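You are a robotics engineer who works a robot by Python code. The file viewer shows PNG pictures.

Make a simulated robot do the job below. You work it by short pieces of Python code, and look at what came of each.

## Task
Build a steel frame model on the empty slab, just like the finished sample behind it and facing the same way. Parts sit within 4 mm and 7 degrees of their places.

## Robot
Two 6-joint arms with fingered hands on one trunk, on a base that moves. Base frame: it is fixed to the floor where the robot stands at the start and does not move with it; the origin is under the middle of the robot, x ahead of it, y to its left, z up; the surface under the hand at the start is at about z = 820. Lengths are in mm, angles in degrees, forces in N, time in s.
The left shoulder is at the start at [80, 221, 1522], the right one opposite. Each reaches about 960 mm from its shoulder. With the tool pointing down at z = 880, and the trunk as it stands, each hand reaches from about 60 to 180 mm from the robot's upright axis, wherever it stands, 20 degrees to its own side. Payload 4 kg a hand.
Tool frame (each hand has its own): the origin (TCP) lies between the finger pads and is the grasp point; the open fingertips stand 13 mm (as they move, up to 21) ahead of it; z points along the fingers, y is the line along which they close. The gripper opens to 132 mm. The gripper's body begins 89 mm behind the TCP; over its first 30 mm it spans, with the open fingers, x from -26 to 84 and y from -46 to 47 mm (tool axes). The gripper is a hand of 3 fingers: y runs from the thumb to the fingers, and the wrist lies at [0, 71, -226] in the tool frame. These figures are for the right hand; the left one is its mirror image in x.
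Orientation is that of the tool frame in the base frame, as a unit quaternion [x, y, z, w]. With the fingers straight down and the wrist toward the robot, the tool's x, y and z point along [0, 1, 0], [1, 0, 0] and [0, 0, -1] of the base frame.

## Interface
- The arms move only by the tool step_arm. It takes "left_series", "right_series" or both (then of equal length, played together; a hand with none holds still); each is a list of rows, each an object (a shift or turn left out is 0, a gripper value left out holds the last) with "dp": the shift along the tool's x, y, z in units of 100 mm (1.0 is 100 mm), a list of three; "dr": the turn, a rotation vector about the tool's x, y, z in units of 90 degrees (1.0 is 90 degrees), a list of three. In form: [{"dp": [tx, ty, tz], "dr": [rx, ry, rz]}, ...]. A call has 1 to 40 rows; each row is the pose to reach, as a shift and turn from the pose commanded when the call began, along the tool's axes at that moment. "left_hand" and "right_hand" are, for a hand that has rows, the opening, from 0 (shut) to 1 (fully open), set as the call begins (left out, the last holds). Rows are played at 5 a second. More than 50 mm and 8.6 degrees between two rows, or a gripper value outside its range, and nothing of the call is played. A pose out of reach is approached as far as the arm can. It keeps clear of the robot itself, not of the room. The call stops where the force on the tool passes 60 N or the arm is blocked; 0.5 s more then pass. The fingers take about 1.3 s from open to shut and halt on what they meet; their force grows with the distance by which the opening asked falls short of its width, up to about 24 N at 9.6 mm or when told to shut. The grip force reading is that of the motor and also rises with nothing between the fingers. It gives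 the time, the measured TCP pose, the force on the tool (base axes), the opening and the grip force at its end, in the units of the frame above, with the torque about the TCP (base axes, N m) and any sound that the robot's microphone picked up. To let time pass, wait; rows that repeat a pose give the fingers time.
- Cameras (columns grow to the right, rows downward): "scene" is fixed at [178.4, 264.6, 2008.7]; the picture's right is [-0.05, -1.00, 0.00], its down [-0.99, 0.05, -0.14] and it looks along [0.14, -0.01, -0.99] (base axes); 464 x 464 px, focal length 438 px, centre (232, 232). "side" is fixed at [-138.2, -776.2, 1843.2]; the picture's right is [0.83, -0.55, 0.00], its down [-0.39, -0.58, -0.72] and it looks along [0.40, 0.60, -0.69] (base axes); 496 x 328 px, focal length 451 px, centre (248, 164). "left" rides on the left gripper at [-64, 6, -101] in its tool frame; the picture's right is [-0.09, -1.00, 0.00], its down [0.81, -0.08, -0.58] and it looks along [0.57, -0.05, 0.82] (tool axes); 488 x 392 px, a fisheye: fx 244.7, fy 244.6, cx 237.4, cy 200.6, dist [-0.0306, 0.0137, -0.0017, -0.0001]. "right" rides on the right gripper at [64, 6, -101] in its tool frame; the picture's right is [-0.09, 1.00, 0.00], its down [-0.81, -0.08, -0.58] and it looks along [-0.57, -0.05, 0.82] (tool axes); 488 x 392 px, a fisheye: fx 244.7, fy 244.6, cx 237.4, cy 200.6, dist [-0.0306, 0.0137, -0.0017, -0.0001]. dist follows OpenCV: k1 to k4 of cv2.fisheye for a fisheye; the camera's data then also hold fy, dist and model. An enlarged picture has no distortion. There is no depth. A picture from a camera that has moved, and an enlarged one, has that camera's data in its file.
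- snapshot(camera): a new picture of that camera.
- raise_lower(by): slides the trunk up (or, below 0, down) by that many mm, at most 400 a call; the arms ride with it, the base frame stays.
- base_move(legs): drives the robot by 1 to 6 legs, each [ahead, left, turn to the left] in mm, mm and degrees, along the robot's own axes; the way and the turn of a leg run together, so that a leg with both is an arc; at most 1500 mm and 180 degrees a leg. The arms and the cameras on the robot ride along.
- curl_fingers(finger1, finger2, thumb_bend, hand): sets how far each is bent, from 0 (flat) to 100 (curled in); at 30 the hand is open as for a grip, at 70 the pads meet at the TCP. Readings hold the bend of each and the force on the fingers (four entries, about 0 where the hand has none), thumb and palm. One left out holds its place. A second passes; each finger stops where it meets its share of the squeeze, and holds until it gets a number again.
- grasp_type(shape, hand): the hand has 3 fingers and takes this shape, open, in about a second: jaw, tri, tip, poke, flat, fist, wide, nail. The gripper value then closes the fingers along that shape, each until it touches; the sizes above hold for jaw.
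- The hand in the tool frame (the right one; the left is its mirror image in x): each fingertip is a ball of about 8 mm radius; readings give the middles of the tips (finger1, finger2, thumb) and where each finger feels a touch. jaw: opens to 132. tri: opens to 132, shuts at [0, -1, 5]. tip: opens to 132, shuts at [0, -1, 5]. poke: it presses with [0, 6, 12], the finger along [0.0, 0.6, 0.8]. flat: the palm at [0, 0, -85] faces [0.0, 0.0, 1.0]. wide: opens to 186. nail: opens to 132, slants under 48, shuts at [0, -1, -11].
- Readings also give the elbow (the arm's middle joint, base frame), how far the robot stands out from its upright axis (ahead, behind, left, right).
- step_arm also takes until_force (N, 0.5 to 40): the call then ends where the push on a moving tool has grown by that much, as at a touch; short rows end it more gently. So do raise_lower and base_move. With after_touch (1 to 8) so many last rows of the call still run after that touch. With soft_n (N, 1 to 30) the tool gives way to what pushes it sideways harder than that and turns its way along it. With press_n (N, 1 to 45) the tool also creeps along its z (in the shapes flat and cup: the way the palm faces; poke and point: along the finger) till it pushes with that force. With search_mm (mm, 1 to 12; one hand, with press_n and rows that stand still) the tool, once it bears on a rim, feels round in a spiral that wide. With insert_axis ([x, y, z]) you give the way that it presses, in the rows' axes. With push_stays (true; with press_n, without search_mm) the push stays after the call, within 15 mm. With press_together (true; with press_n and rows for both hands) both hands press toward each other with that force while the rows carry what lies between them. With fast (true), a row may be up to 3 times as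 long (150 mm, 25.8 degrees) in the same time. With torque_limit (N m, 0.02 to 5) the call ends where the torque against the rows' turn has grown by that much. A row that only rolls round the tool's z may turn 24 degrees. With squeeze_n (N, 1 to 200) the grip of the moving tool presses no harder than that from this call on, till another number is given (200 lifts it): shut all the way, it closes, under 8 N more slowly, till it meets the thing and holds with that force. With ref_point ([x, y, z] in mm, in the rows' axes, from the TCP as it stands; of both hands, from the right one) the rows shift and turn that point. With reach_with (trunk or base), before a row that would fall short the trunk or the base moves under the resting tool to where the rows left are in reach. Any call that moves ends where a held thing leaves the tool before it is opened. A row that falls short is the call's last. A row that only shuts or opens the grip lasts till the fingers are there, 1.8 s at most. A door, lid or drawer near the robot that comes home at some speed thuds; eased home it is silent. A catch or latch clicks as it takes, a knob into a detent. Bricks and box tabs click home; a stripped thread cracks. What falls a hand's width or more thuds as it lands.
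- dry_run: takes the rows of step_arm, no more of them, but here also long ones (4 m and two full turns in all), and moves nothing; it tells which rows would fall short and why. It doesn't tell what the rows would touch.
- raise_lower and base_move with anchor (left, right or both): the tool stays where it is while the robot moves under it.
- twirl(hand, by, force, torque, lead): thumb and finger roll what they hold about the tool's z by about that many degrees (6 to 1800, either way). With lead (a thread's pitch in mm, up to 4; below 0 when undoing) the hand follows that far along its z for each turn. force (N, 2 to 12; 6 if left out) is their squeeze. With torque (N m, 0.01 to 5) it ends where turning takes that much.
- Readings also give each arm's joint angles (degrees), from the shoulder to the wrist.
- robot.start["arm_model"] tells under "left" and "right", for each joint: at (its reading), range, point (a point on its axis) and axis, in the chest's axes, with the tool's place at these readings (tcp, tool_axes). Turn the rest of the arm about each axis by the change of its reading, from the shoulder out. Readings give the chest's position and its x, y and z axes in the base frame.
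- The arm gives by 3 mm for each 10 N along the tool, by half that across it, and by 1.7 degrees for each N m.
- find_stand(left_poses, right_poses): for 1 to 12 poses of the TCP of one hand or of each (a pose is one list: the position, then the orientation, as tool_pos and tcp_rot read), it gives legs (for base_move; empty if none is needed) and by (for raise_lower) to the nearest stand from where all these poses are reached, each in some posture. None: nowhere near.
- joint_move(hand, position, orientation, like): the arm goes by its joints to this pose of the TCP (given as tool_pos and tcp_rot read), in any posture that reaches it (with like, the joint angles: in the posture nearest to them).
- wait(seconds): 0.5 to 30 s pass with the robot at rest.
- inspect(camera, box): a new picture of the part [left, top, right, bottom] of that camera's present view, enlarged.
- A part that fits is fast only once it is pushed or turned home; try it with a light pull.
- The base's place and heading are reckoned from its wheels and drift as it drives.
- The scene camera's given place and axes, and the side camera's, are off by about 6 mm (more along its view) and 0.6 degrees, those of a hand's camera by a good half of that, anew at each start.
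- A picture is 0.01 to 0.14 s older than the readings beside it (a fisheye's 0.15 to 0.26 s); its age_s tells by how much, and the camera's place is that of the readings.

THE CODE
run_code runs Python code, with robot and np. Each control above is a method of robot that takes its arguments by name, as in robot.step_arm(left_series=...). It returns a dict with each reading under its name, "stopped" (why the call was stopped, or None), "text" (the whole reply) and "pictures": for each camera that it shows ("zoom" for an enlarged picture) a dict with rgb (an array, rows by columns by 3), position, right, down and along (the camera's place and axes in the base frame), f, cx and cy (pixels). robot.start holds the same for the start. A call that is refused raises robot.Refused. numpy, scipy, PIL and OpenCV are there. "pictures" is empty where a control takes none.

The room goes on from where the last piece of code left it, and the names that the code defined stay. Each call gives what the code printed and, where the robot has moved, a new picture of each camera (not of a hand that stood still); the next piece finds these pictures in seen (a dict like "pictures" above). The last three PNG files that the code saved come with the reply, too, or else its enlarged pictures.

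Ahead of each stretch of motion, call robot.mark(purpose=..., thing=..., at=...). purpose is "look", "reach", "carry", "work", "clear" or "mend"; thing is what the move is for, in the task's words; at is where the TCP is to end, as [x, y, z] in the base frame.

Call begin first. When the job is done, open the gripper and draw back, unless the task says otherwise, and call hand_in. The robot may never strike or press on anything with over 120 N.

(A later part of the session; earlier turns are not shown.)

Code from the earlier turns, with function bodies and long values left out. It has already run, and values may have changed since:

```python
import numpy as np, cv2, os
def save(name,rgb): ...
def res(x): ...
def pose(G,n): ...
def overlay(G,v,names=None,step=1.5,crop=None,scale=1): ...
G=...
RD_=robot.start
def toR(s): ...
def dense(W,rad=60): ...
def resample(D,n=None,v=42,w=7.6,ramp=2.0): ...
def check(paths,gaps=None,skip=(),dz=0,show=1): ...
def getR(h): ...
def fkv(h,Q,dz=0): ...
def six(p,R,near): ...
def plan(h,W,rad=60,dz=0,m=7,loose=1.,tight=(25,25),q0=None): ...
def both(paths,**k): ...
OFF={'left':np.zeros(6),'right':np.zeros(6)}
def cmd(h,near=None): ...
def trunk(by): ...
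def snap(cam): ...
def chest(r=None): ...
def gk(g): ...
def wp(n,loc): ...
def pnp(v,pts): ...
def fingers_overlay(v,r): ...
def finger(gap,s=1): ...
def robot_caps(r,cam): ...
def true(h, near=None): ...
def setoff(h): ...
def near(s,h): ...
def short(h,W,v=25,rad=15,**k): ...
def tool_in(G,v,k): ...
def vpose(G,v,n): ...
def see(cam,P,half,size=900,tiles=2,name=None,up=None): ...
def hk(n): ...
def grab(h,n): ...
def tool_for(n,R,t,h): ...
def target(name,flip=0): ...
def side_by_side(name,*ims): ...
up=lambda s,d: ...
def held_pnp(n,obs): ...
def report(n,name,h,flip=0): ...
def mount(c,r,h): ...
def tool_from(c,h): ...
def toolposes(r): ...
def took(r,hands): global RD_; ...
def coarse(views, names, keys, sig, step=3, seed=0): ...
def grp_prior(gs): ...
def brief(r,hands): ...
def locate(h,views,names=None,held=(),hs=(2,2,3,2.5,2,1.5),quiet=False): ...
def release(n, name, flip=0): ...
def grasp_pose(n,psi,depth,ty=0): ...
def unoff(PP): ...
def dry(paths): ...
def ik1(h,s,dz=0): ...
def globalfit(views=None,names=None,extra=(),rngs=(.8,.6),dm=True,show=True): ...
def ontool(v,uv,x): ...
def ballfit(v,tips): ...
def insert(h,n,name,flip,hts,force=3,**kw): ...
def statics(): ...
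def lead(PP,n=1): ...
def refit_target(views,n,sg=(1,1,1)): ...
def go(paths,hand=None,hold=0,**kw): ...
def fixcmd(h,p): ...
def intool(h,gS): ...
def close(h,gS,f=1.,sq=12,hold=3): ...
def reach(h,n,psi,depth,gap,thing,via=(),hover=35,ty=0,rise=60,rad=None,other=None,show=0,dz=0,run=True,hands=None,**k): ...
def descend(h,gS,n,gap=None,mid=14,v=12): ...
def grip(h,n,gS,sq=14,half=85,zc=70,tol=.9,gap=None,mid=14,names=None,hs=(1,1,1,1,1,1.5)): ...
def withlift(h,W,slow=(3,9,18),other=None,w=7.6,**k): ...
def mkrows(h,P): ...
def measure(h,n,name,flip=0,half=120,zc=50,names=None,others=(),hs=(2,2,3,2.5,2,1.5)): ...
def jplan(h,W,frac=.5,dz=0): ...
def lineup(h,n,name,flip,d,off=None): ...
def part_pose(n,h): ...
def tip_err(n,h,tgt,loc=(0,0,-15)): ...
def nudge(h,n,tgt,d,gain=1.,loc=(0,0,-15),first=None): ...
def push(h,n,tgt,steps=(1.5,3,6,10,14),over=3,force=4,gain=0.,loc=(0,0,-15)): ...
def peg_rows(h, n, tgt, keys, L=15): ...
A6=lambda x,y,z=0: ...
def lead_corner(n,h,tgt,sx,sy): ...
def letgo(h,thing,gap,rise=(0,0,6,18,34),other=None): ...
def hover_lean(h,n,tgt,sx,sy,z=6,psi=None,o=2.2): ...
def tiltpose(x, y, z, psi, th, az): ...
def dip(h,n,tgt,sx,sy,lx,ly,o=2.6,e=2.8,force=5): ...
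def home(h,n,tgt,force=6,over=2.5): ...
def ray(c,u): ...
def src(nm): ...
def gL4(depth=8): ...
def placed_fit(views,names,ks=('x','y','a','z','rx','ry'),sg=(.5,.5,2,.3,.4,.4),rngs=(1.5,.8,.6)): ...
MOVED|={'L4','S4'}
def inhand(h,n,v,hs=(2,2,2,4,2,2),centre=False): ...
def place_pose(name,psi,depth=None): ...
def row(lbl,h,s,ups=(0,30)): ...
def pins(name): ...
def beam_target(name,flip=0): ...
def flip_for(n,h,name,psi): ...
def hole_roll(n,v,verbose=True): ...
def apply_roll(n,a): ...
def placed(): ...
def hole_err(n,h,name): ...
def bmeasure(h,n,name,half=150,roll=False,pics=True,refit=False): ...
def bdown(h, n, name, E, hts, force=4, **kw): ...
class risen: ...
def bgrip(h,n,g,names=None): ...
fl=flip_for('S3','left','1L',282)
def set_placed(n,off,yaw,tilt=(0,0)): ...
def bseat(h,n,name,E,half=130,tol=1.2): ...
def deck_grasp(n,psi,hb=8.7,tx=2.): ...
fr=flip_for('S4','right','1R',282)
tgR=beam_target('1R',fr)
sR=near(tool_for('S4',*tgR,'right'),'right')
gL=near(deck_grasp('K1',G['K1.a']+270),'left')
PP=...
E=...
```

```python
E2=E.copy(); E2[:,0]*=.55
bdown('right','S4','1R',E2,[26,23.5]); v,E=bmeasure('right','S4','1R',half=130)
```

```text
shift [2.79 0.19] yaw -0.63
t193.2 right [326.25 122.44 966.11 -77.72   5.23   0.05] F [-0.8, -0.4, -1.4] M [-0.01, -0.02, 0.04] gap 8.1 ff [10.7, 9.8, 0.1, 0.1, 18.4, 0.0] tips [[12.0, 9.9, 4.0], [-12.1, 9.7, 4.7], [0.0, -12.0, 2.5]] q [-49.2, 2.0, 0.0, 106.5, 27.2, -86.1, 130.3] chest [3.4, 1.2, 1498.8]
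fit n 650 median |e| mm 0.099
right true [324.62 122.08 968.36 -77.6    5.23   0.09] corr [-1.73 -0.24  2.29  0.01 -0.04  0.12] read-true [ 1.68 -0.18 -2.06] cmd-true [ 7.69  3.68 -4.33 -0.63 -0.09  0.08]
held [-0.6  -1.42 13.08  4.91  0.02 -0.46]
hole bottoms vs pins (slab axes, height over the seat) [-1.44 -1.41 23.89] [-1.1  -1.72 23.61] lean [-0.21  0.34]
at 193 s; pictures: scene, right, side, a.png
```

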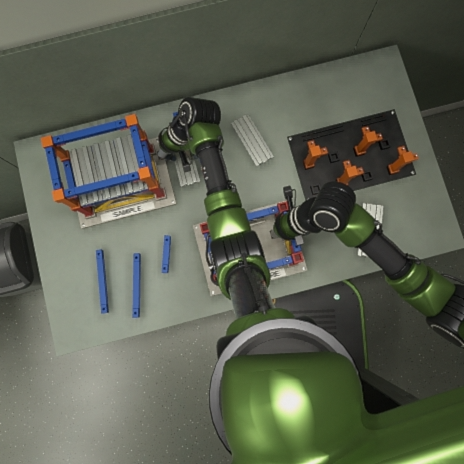

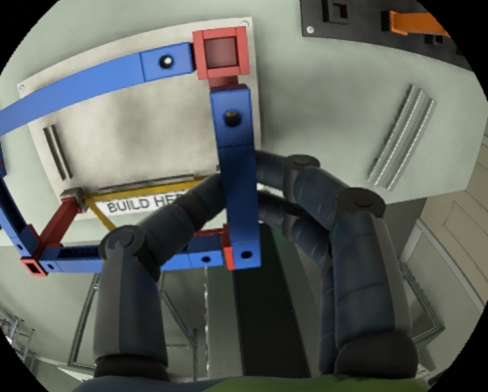

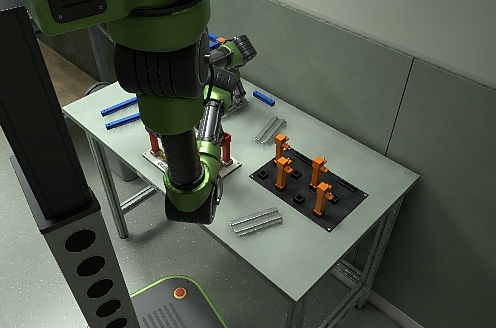

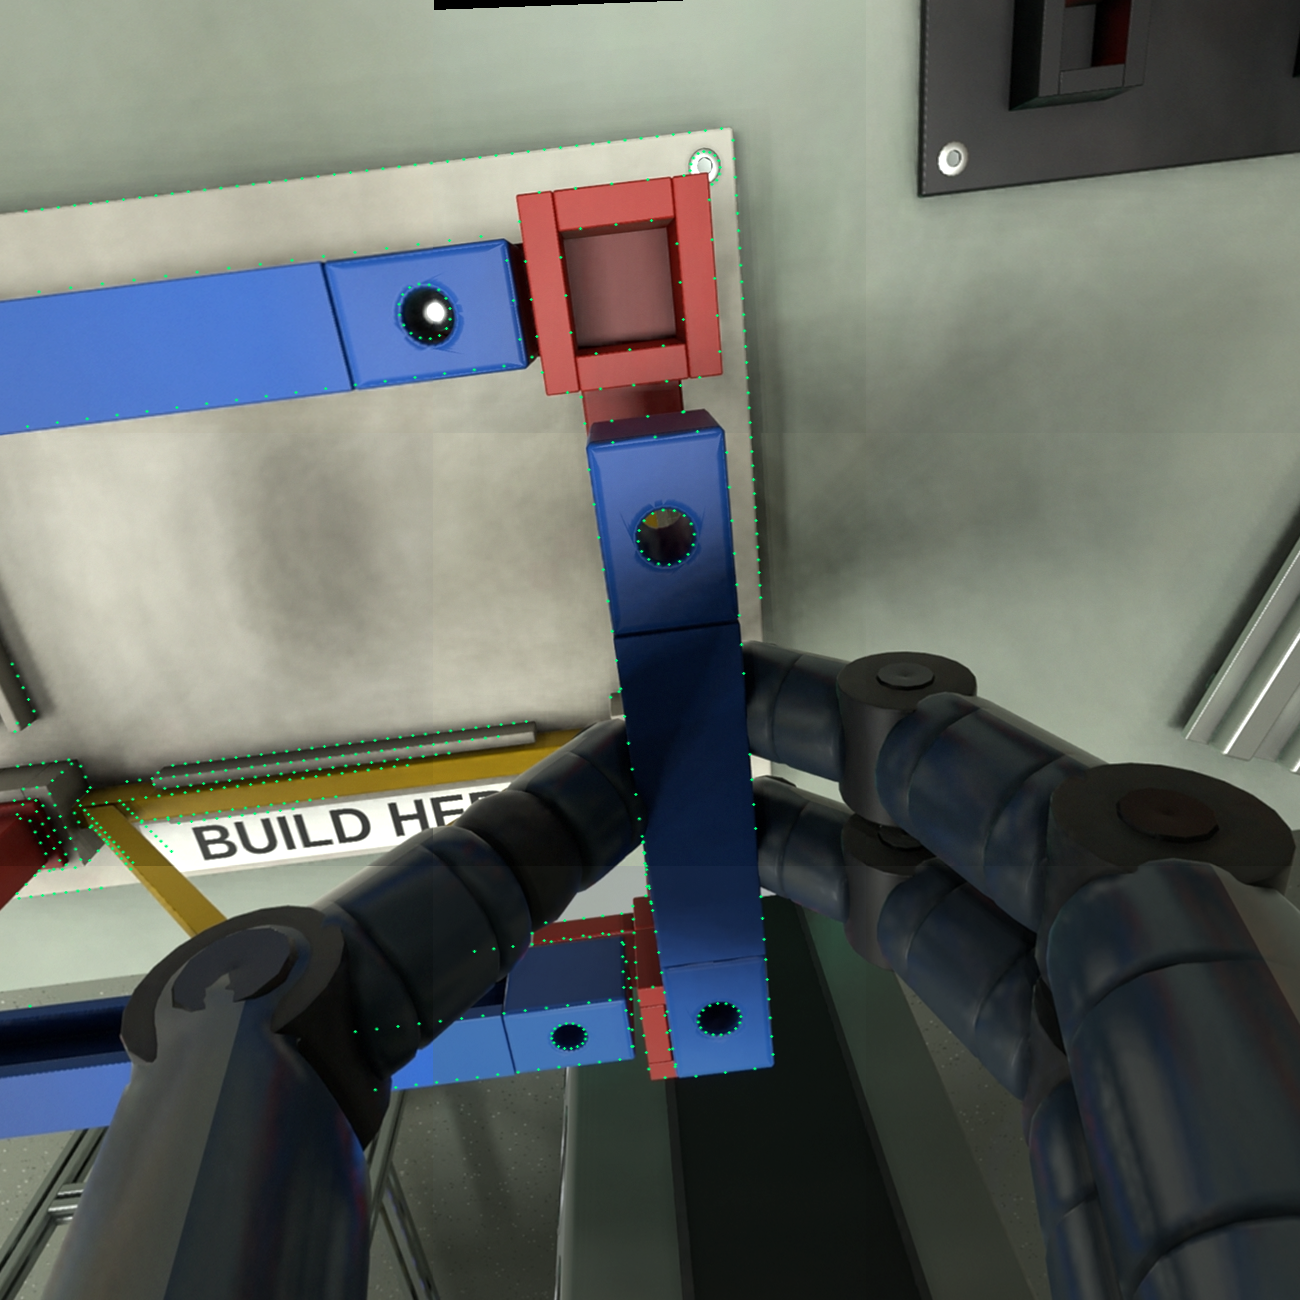

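```python
E2=E.copy(); E2[:,:2]*=.7
bdown('right','S4','1R',E2,[22,19,15.5]); v,E=bmeasure('right','S4','1R',half=130)
if np.abs(E[:,:2]).max()<2.2:
    bdown('right','S4','1R',E,[14,10,5,0,-1.5]); v,E=bmeasure('right','S4','1R',half=130)
```

```text
shift [0.64 1.26] yaw -0.16
t194.3 right [324.62 122.94 958.26 -77.61   5.27   0.01] F [-0.3, -0.3, -0.4] M [-0.02, -0.01, 0.0] gap 8.1 ff [10.7, 9.8, 0.0, 0.0, 18.4, 0.0] tips [[12.0, 9.9, 4.0], [-12.1, 9.7, 4.7], [0.0, -12.0, 2.5]] q [-49.3, 1.6, 0.0, 105.4, 27.2, -84.9, 129.8] chest [3.3, 1.2, 1498.8]
fit n 693 median |e| mm 0.102
right true [324.52 122.16 959.33 -77.64   5.28   0.1 ] corr [-0.26 -0.83  1.17  0.01 -0.1  -0.03] read-true [ 0.28  0.04 -0.93] cmd-true [ 8.43  4.86 -3.55 -0.75 -0.14  0.07]
held [-0.62 -1.44 13.08  4.91  0.   -0.44]
hole bottoms vs pins (slab axes, height over the seat) [-1.54 -1.35 14.85] [-1.2  -1.56 14.59] lean [-0.2   0.39]
shift [1.03 1.71] yaw -0.16
t195.9 right [326.04 124.5  944.24 -78.15   5.36   0.49] F [0.2, -0.3, -1.1] M [0.02, 0.02, 0.01] gap 8.5 ff [10.7, 10.3, 0.0, 0.1, 19.7, 0.0] tips [[12.0, 9.9, 4.0], [-12.1, 9.7, 4.7], [0.3, -11.3, 3.2]] q [-49.4, 1.4, 0.0, 103.5, 26.8, -82.6, 129.1] chest [3.5, 1.4, 1498.7]
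  >> stopped in row 5 (right hand): the force on the tool changed by as much as was asked; the commanded pose now lies on the row's line, as far along as the tool got []
fit n 623 median |e| mm 0.124
right true [326.4  123.31 945.54 -78.16   5.37   0.53] corr [ 0.29 -1.19  1.34 -0.   -0.04 -0.  ] read-true [0.1  0.19 0.66] cmd-true [ 7.57  5.42 -3.58 -0.39 -0.23 -0.36]
held [-0.71 -1.37 12.99  4.91 -0.25 -0.56]
hole bottoms vs pins (slab axes, height over the seat) [ 0.55 -0.95  1.27] [ 0.9  -0.67  0.77] lean [-0.37  0.49]
at 196 s; pictures: scene, right, side, a.png
```

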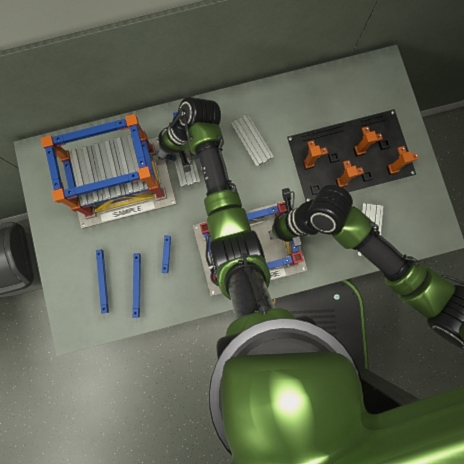

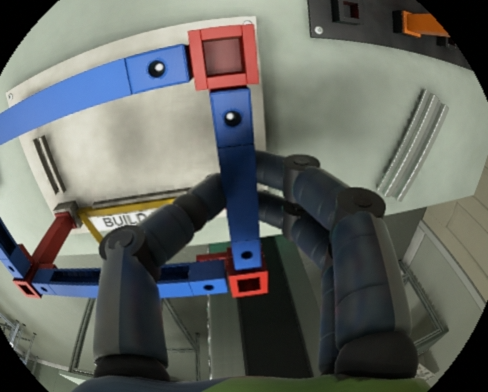

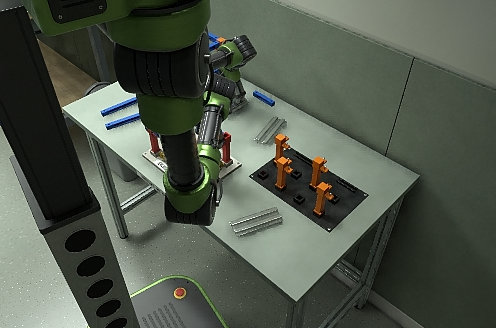

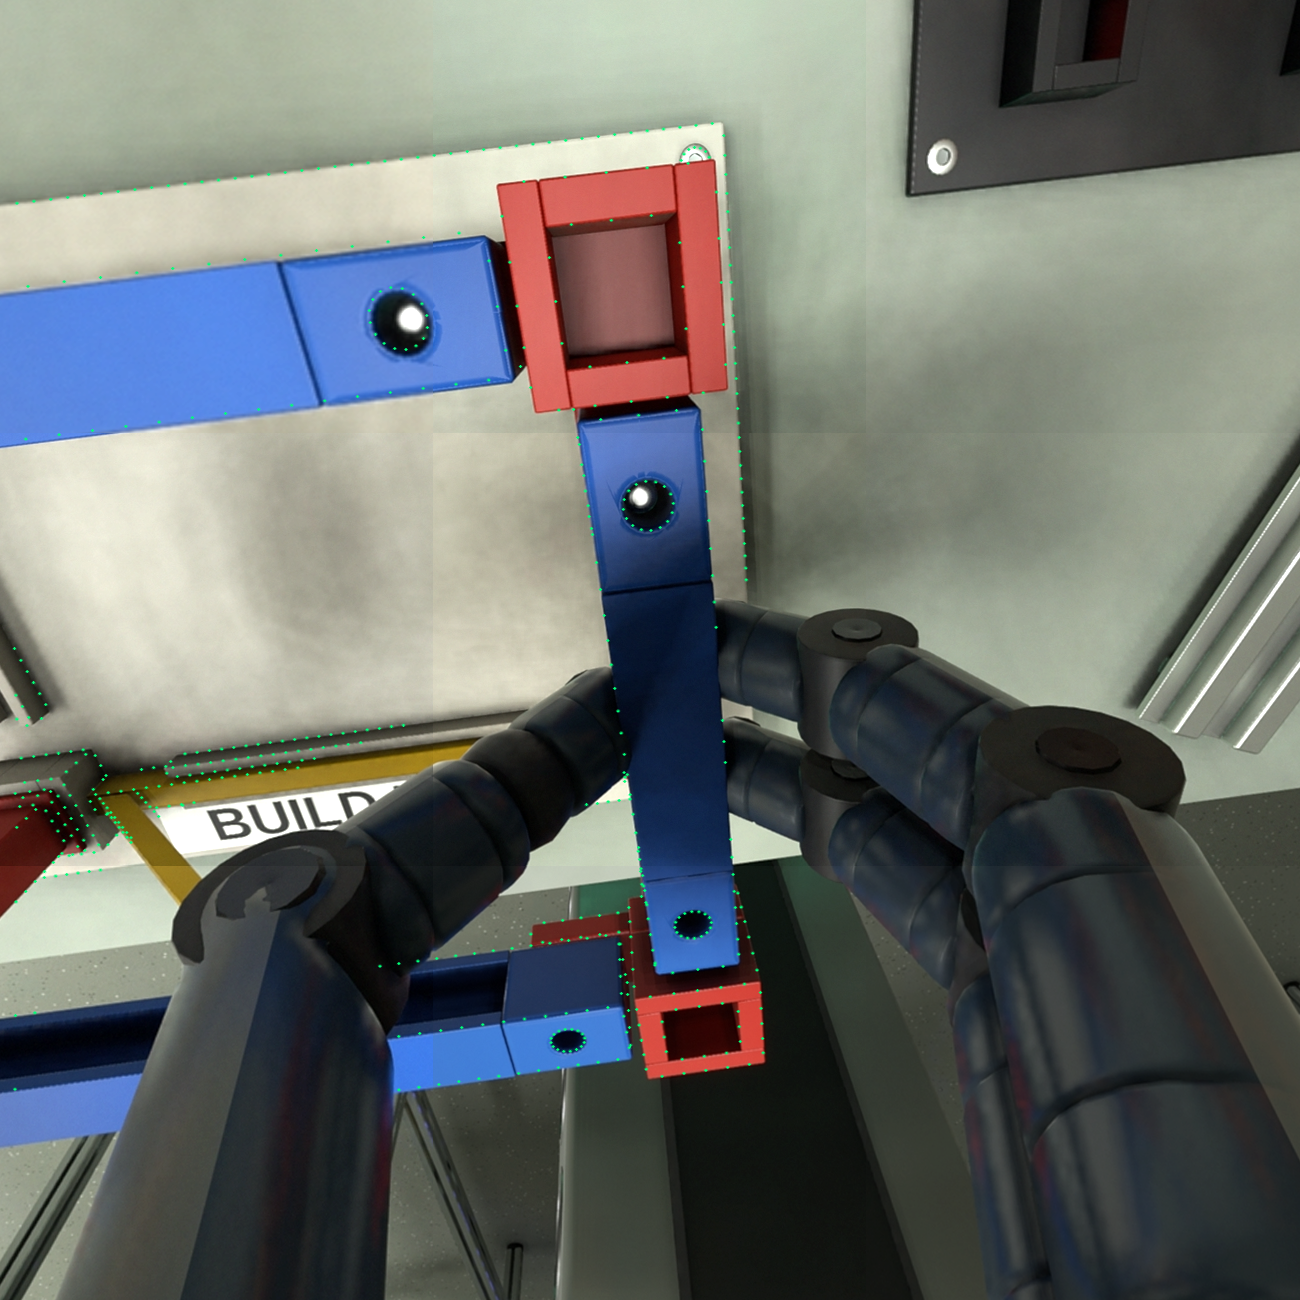

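```python
release('S4','1R',fr)
zc=RD_['chest position'][2]; LV=[1585,1560,1540,1520,1500,1460]; print(' '*22,LV); a=G['slab.a']
def row(lbl,h,s,ups=(0,30)):
    print('%-20s'%lbl,h[0],' '.join('%4.0f/%4.0f'%tuple(ik1(h,up(s,u),z-zc)[1] for u in ups) for z in LV))
for n in('c01','c10','c03','c12'):
    print(n,pose(G,n)[1],G[n+'.a'])
    for h in('left','right'):
        for k in range(4):
            s=grasp_pose(n,G[n+'.a']+90*k,7)
            if max(ik1(h,s,z-zc)[1] for z in LV)>0: row('%s side%d psi%d'%(n,k,(G[n+'.a']+90*k)%360),h,s)
for nm in('oFL','oBL','oBR','oFR'):
    R,t=target(nm); an=np.degrees(np.arctan2(R[1,0],R[0,0]))
    for h in('left','right'):
        for k in range(4):
            s=place_pose(nm,an+90*k)
            if max(ik1(h,s,z-zc)[1] for z in LV)>0: row('%s side%d psi%d'%(nm,k,(an+90*k)%360),h,s)
```

```text
[1585, 1560, 1540, 1520, 1500, 1460]
c01 [473.13 -41.82 839.63] 12.26832753345928
c01 side0 psi12      l    4/  -1   -0/  -5   -3/  -8   -7/ -11   -9/ -14  -15/ -19
c01 side1 psi102     l   42/  42   42/  42   42/  40   42/  37   39/  35   33/  29
c01 side2 psi192     l   50/  45   46/  42   43/  39   40/  36   38/  33   32/  28
c01 side3 psi282     l    4/  -2   -1/  -6   -4/  -9   -7/ -12  -10/ -15  -16/ -20
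c01 side1 psi102     r   14/  10   11/   7    8/   4    6/   2    3/  -0   -2/  -5
c01 side2 psi192     r   11/  10   10/   9    9/   8    8/   7    8/   7    6/   5
c01 side3 psi282     r   28/  24   25/  21   22/  19   20/  16   17/  14   12/   9
c10 [530.64  46.2  839.63] 12.297988967845972
c10 side0 psi12      l    2/  -4   -3/  -8   -6/ -11  -10/ -14  -13/ -17  -19/ -23
c10 side1 psi102     l   39/  38   38/  36   38/  34   35/  31   32/  28   27/  23
c10 side2 psi192     l   40/  37   37/  35   36/  33   34/  32   33/  30   30/  28
c10 side3 psi282     l    9/   4    5/  -0    1/  -3   -2/  -6   -4/  -8  -10/ -13
c10 side0 psi12      r  -99/   1    3/  -5   -3/  -9   -7/ -13  -11/ -16  -18/ -23
c10 side1 psi102     r   20/  14   15/  11   12/   8    9/   5    6/   2    1/  -2
c10 side2 psi192     r   20/  18   18/  17   17/  16   16/  15   15/  14   13/  12
c10 side3 psi282     r   38/  33   34/  30   31/  27   29/  25   26/  22   21/  17
c03 [ 504.49 -186.26  839.63] 12.123405484138278
c03 side0 psi12      l  -99/ -99  -99/ -99  -99/  15  -99/   9   12/   5    3/  -2
c03 side1 psi102     l   44/  40   41/  38   39/  36   37/  34   35/  33   32/  30
c03 side2 psi192     l   42/  48   49/  44   46/  41   43/  39   40/  36   34/  31
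c03 side1 psi102     r   25/  21   22/  18   19/  16   17/  13   14/  11    9/   6
c03 side2 psi192     r    4/   3    3/   3    3/   2    2/   2    2/   1    1/   0
c03 side3 psi282     r   17/  12   13/   9   11/   7    8/   4    5/   2    1/  -3
c12 [561.96 -98.19 839.63] 12.380272019002499
c12 side0 psi12      l  -99/ -99  -99/ -99  -99/  10  -99/   4    7/  -0   -2/  -7
c12 side1 psi102     l   51/  51   52/  48   49/  46   47/  44   45/  41   39/  35
c12 side2 psi192     l   51/  52   53/  48   50/  45   47/  43   44/  40   39/  35
c12 side3 psi282     l  -99/ -99  -99/ -99  -99/  10  -99/   4    7/  -0   -2/  -7
c12 side0 psi12      r    2/  -5   -4/ -11   -9/ -14  -13/ -18  -16/ -21  -23/ -28
c12 side1 psi102     r   24/  20   21/  17   18/  14   15/  12   13/   9    8/   4
c12 side3 psi282     r   26/  22   23/  19   20/  16   17/  14   15/  11   10/   6
oFL side3 psi282     l   10/   7    7/   3    4/  -0    1/  -3   -2/  -6   -7/ -11
oFL side0 psi12      r    1/  -3   -3/  -6   -5/  -9   -7/ -11  -10/ -13  -14/ -17
oFL side2 psi192     r   25/  25   25/  22   23/  20   21/  17   18/  15   14/  11
oFL side3 psi282     r   24/  22   23/  21   22/  20   21/  19   20/  18   18/  16
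oBL side0 psi282     l    9/   5    6/   2    3/  -1    1/  -3   -2/  -6   -7/ -11
oBL side3 psi192     l    3/   4    4/   5    5/   4    5/   4    4/   2    1/  -2
oBL side0 psi282     r   38/  36   36/  34   35/  33   33/  31   32/  30   30/  27
oBL side1 psi12      r  -99/   6    8/   1    3/  -3   -1/  -6   -4/  -8  -10/ -13
oBL side2 psi102     r  -99/ -99  -99/  -1    3/  -6   -3/  -9   -7/ -12  -14/ -18
oBL side3 psi192     r   37/  37   37/  33   35/  31   32/  28   30/  26   25/  22
oBR side0 psi192     l   22/  18   19/  15   16/  12   13/  10   11/   8    7/   4
oBR side3 psi102     l   18/  17   17/  13   14/  10   12/   7    9/   4    3/  -2
oBR side0 psi192     r   34/  32   32/  30   31/  27   29/  24   26/  22   20/  16
oBR side1 psi282     r   30/  26   27/  23   24/  20   22/  18   19/  15   14/  10
oFR side0 psi102     l   13/   8    9/   4    6/   2    3/  -1    0/  -4   -5/  -9
oFR side1 psi192     l   13/   8    9/   4    6/   1    3/  -1   -0/  -4   -5/  -9
oFR side1 psi192     r   30/  25   26/  22   23/  19   20/  16   17/  13   11/   7
oFR side2 psi282     r   31/  27   28/  24   26/  22   23/  20   21/  16   15/  10
at 196 s; pictures: none, as the robot has not moved
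```

```python
gR=near(deck_grasp('K3',G['K3.a']+270),'right')
with risen('right'):
    cR=cmd('right'); hR=up(gR,26)+OFF['right']; mid=cR*.65+hR*.35; mid[2]=975
    DR=plan('right',[cR,mid,up(hR,45),hR],rad=[50,35]); PP=both({'right':DR}); check(unoff(PP),{'right':46},show=1)
letgo('right','lower right beam',30,rise=(0,0,0,6,18,34))
if dry(PP):
    robot.mark(purpose='reach',thing='deck panels',at=[float(x) for x in gR[:3]]); go(PP,hand={'right':46/132},hold=2)
    vl=see('left',pose(G,'K1')[1],140,1200,3); locate('left',[vl],names=['K1','K2','S2','smp']); refit_target([vl],'K1'); gL=near(deck_grasp('K1',G['K1.a']+270),'left'); intool('left',gL)
    vr=see('right',pose(G,'K3')[1],160,1200,3); locate('right',[vr],names=['K3','rack','slab','c01','c03']); refit_target([vr],'K3'); gR=near(deck_grasp('K3',G['K3.a']+270),'right'); intool('right',gR)
    save('a.png',overlay(G,vl,None,step=4)); save('b.png',overlay(G,vr,None,step=4))
```

```text
0 | r [327 113 979 -79   5   1] q[-48   1 109  27 -88 132] m 27   19 p_1R | arms 46
 1 | r [328  83 979 -82   5   0] q[-45  -2 113  27 -88 131] m 27   16 p_1R | arms 76
 2 | r [330  43 974 -86   4   0] q[-40  -7 117  28 -88 130] m 27   36 p_1R | arms 115
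 3 | r [331   4 962 -89   4   0] q[-34 -11 119  30 -86 127] m 28   54 p_1R | arms 155
 4 | r [333 -33 946 -93   3   0] q[-27 -15 120  31 -85 123] m 27   80 p_1R | arms 195
 5 | r [335 -71 931 -96   3   0] q[-20 -18 119  33 -84 118] m 28   82 K3 | arms 235
 6 | r [ 336 -103  907 -100    2    0] q[-13 -20 117  35 -82 112] m 28   59 K3 | arms 273
 7 | r [ 336 -111  878 -100    2    0] q[-11 -20 112  36 -79 108] m 26   30 K3 | arms 291
 8 | r [ 336 -111  868 -100    2    0] q[-11 -20 110  36 -77 107] m 26   21 K3 | arms 295
{'right m': (26.0, 7), 'right': (15.6, 'p_1R', 1), 'arms': (46, 0)}
t198.6 right [327.75 123.07 980.66 -78.24   5.39   0.57] F [0.1, -0.4, 0.3] M [-0.02, 0.02, 0.04] gap 31.7 ff [0.0, 0.0, 0.1, 0.0, 0.1, 0.0] tips [[11.3, 22.9, 4.4], [-11.3, 22.3, 4.6], [0.2, -24.2, 4.6]] q [-49.4, 2.6, 0.0, 108.1, 26.5, -87.6, 131.7] chest [3.3, 1.3, 1498.8]
['every row is in reach']
t200.8 right [ 340.16 -110.77  867.91 -100.1     1.65   -0.22] F [-0.2, -0.2, 0.0] M [-0.01, -0.03, -0.02] gap 46.9 ff [0.0, 0.0, 0.0, 0.1, 0.0, 0.0] tips [[12.8, 31.0, 4.6], [-12.0, 30.8, 4.8], [-0.1, -32.6, 4.5]] q [-10.5, -19.9, 0.0, 109.9, 36.6, -77.3, 106.4] chest [2.2, -0.3, 1499.3]
fit n 1129 median |e| mm 0.171
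left true [561.27 387.65 867.52 -77.79   2.32   0.11] corr [-0.37  0.01 -0.44  0.04  0.01 -0.02] read-true [ 0.93  0.65 -0.62] cmd-true [ 2.25  6.81 -3.73  0.17 -0.52 -0.21]
K1 moved in my model by [ 0.05  0.24 -0.01]
tool off by (tool axes) [ -0.06   6.97 -25.  ] [-0.16  0.32  0.11]
fit n 735 median |e| mm 0.138
right true [ 339.48 -111.64  870.19 -100.15    1.44   -0.29] corr [-0.63 -1.32  2.18  0.23  0.04 -0.05] read-true [-0.88 -0.06 -2.49] cmd-true [ 4.47  6.4  -5.48 -0.53  0.33 -0.07]
K3 moved in my model by [-0.1   0.03  0.03]
tool off by (tool axes) [  3.33   1.39 -27.87] [ 0.1  -0.56 -0.29]
at 201 s; pictures: scene, right, side, a.png, b.png
```

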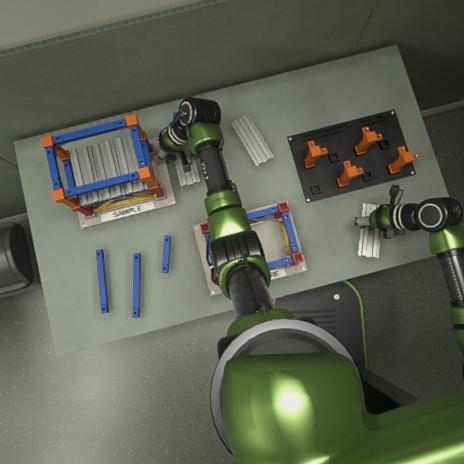

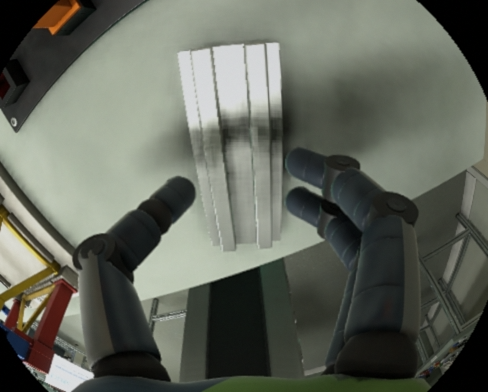

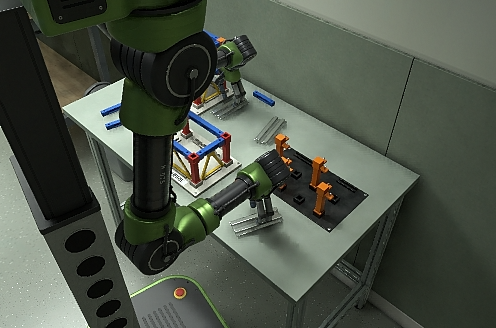

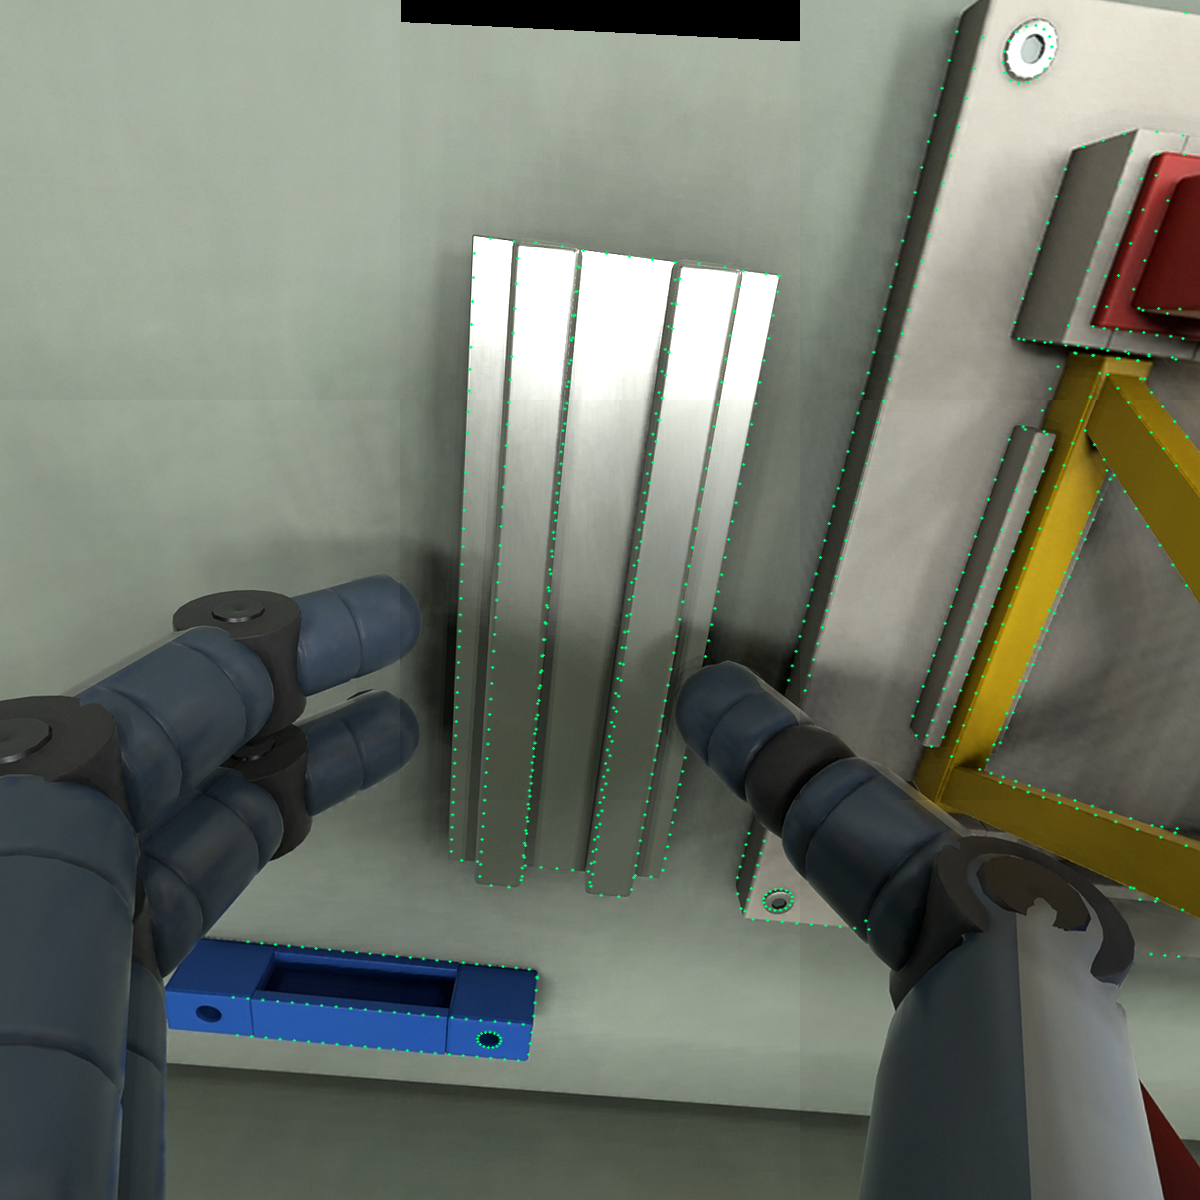

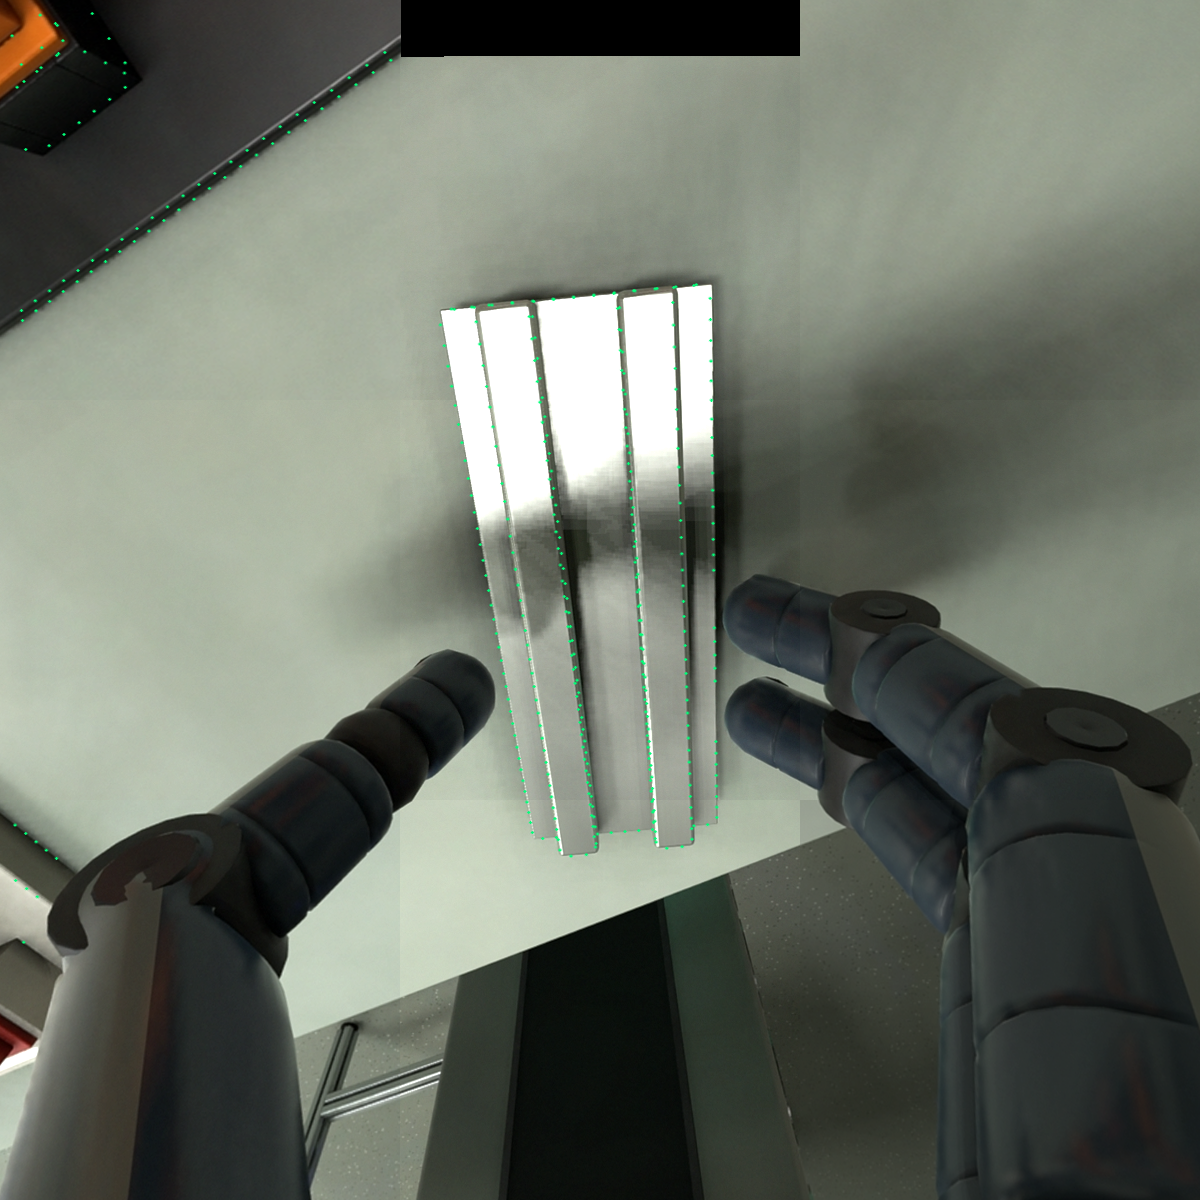

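```python
PP=both({h:dense([cmd(h),up(g,11)+OFF[h],up(g,.5)+OFF[h]],6) for h,g in(('left',gL),('right',gR))},v=9,ramp=1.5)
check(unoff(PP),{'left':46,'right':46},show=0,skip=['K1','K3'])
go(PP,hold=2)
vl=see('left',pose(G,'K1')[1],130,1200,3); locate('left',[vl],names=['K1','S2','smp']); eL=intool('left',gL)
vr=see('right',pose(G,'K3')[1],130,1200,3); locate('right',[vr],names=['K3','rack','slab']); eR=intool('right',gR)
w=see('side',pose(G,'K3')[1]+[0,0,15],55,900,1); save('a.png',w['rgb'])
```

```text
{'left m': (29.1, 0), 'left': (9.2, 's_yR', 3), 'right m': (25.4, 0), 'right': (9.7, 'table', 4), 'arms': (297, 0)}
t202.5 left [560.09 396.88 842.88 -77.74   1.85   0.02] F [0.6, -0.4, -0.4] M [-0.01, 0.02, -0.01] gap 46.2 ff [0.1, 0.1, 0.1, 0.1, 0.1, 0.0] tips [[-13.0, 31.1, 5.4], [11.9, 30.2, 3.9], [0.4, -32.3, 4.0]] q [12.8, 21.8, 0.0, 58.7, -38.6, -82.1, -84.4] chest [2.4, 0.9, 1499.2]
t202.5 right [ 336.99 -109.77  841.81 -100.22    2.22   -0.06] F [-0.6, 0.1, 4.1] M [-0.06, 0.06, 0.01] gap 45.3 ff [0.4, 2.9, 0.0, 0.0, 1.4, 0.0] tips [[12.8, 31.0, 4.6], [-12.4, 30.2, 5.6], [-0.1, -32.6, 4.5]] q [-11.5, -19.5, 0.0, 105.2, 36.5, -73.4, 104.8] chest [2.4, 0.9, 1499.2]
fit n 976 median |e| mm 0.152
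left true [560.53 394.63 843.16 -77.75   1.86   0.19] corr [ 0.14 -2.29  0.08  0.03 -0.17 -0.  ] read-true [1.27 2.37 0.34] cmd-true [ 1.74  5.8  -4.09  0.28 -0.38 -0.4 ]
tool off by (tool axes) [ 0.72 -0.85 -0.89] [-0.11 -0.14  0.19]
fit n 575 median |e| mm 0.077
right true [ 336.94 -110.01  841.47 -100.17    2.12   -0.05] corr [-0.08 -0.34 -0.33  0.09 -0.03  0.06] read-true [-0.04  0.81 -0.47] cmd-true [ 3.79  5.77 -4.16 -0.61  0.21 -0.02]
tool off by (tool axes) [ 0.55 -0.77  0.8 ] [ 0.08  0.12 -0.05]
at 203 s; pictures: scene, right, left, side, a.png
```

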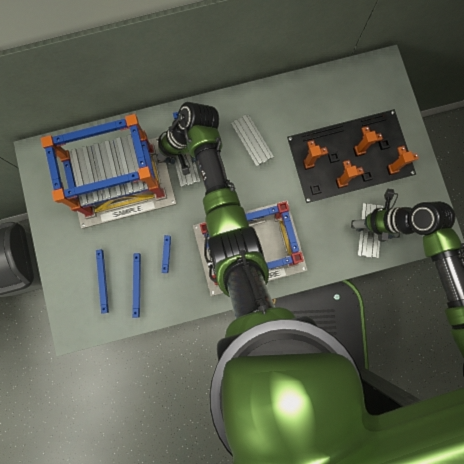

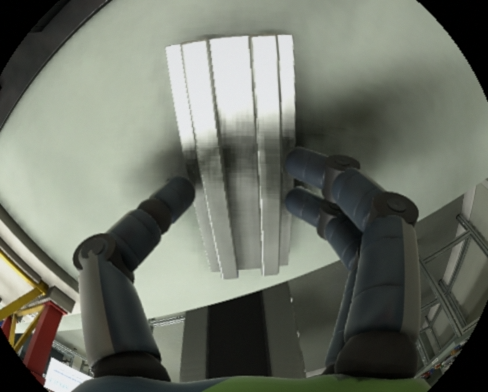

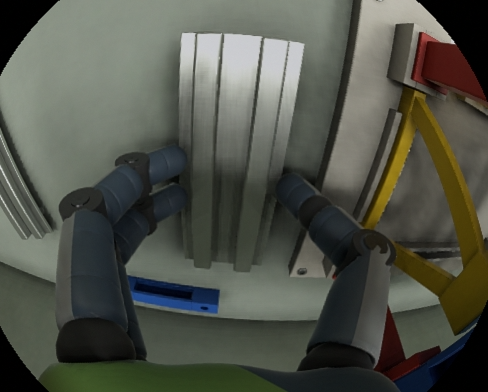

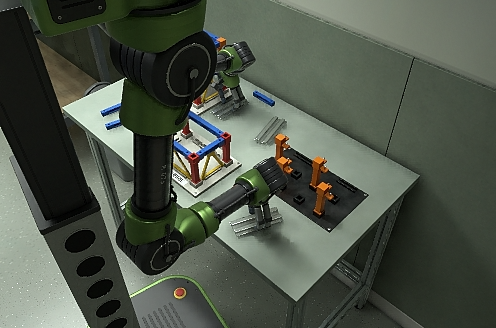

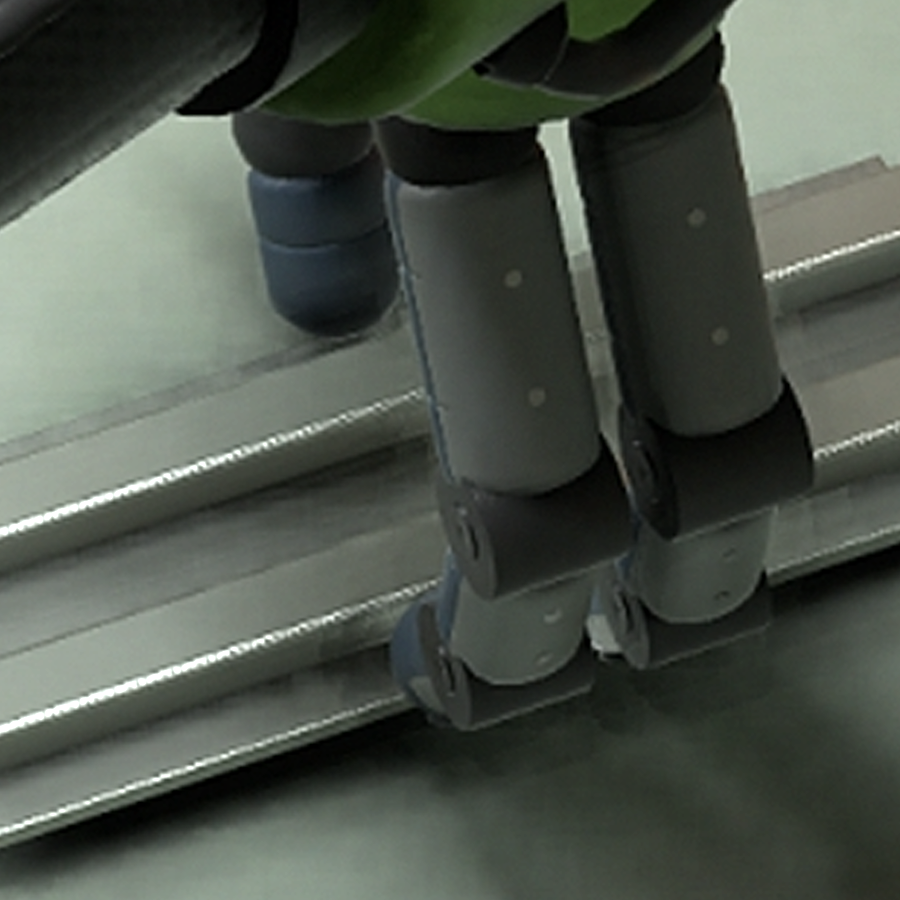

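```python
PP={'left':cmd('left')[None],'right':up(cmd('right'),2.2)[None]}
go(PP,hand={'left':0,'right':0},hold=3,squeeze_n=12)
MOVED|={'K1','K3'}
vl=see('left',pose(G,'K1')[1],130,1200,3); locate('left',[vl],names=['S2','smp']); inhand('left','K1',vl,hs=(1,1,1,1,1,1))
vr=see('right',pose(G,'K3')[1],130,1200,3); locate('right',[vr],names=['K3','rack','slab']); inhand('right','K3',vr,hs=(1,1,1,1,1,1))
w=see('side',pose(G,'K3')[1]+[0,0,15],55,900,1); save('a.png',w['rgb']); save('b.png',overlay(G,vl,['K1'],step=4))
print([l for l in RD_['text'].split('\n') if 'touch' in l])
```

```text
t203.8 left [560.88 394.99 843.5  -77.56   2.08   0.05] F [0.4, 0.1, 0.7] M [-0.08, 0.0, -0.02] gap 38.5 ff [5.9, 5.3, 0.0, 0.0, 9.5, 0.0] tips [[-12.3, 26.0, 5.1], [12.2, 25.6, 5.6], [-0.2, -25.7, 4.0]] q [12.8, 21.7, 0.0, 58.9, -38.5, -82.2, -84.5] chest [2.7, 0.5, 1499.1]
t203.8 right [ 335.93 -110.29  842.71 -100.19    2.17   -0.15] F [-1.3, -0.1, -0.2] M [0.06, -0.02, 0.01] gap 39.5 ff [4.8, 4.7, 0.0, 0.0, 11.4, 0.0] tips [[11.8, 26.8, 5.5], [-12.3, 27.9, 4.9], [0.3, -28.0, 2.0]] q [-11.2, -19.7, 0.0, 105.6, 36.7, -73.7, 104.6] chest [2.7, 0.5, 1499.1]
fit n 476 median |e| mm 0.093
left true [560.75 394.19 843.4  -77.71   2.     0.1 ] corr [-0.22 -0.78 -0.16  0.08 -0.03 -0.15] read-true [1.25 1.01 0.2 ] cmd-true [ 1.52  6.24 -4.34  0.25 -0.52 -0.31]
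in hand [-0.88 -0.26 23.34]
fit n 682 median |e| mm 0.142
K1 held [-0.78 -0.08 23.08 -2.76  0.41 -0.14] sd [0.05 0.03 0.08 0.18 0.09 0.02]
fit n 580 median |e| mm 0.100
right true [ 336.69 -112.39  842.92 -100.36    2.09   -0.15] corr [ 0.69 -2.42  0.21  0.08 -0.02 -0.17] read-true [-0.99  2.49  0.28] cmd-true [ 4.05  8.15 -3.41 -0.41  0.24  0.08]
in hand [-0.67 -2.33 22.79]
fit n 762 median |e| mm 0.113
K3 held [-0.63 -1.98 22.59 -1.35  0.06  0.  ] sd [0.05 0.04 0.08 0.16 0.08 0.02]
['left_touch: [[-12.1, 22.1, 7.5], [11.1, 21.2, 6.4], [1.6, -22.1, 6.8]]', 'right_touch: [[11.6, 26.0, 13.8], [-11.4, 25.2, 14.6], [-0.3, -22.7, 7.1]]']
at 204 s; pictures: scene, right, left, side, a.png, b.png
```

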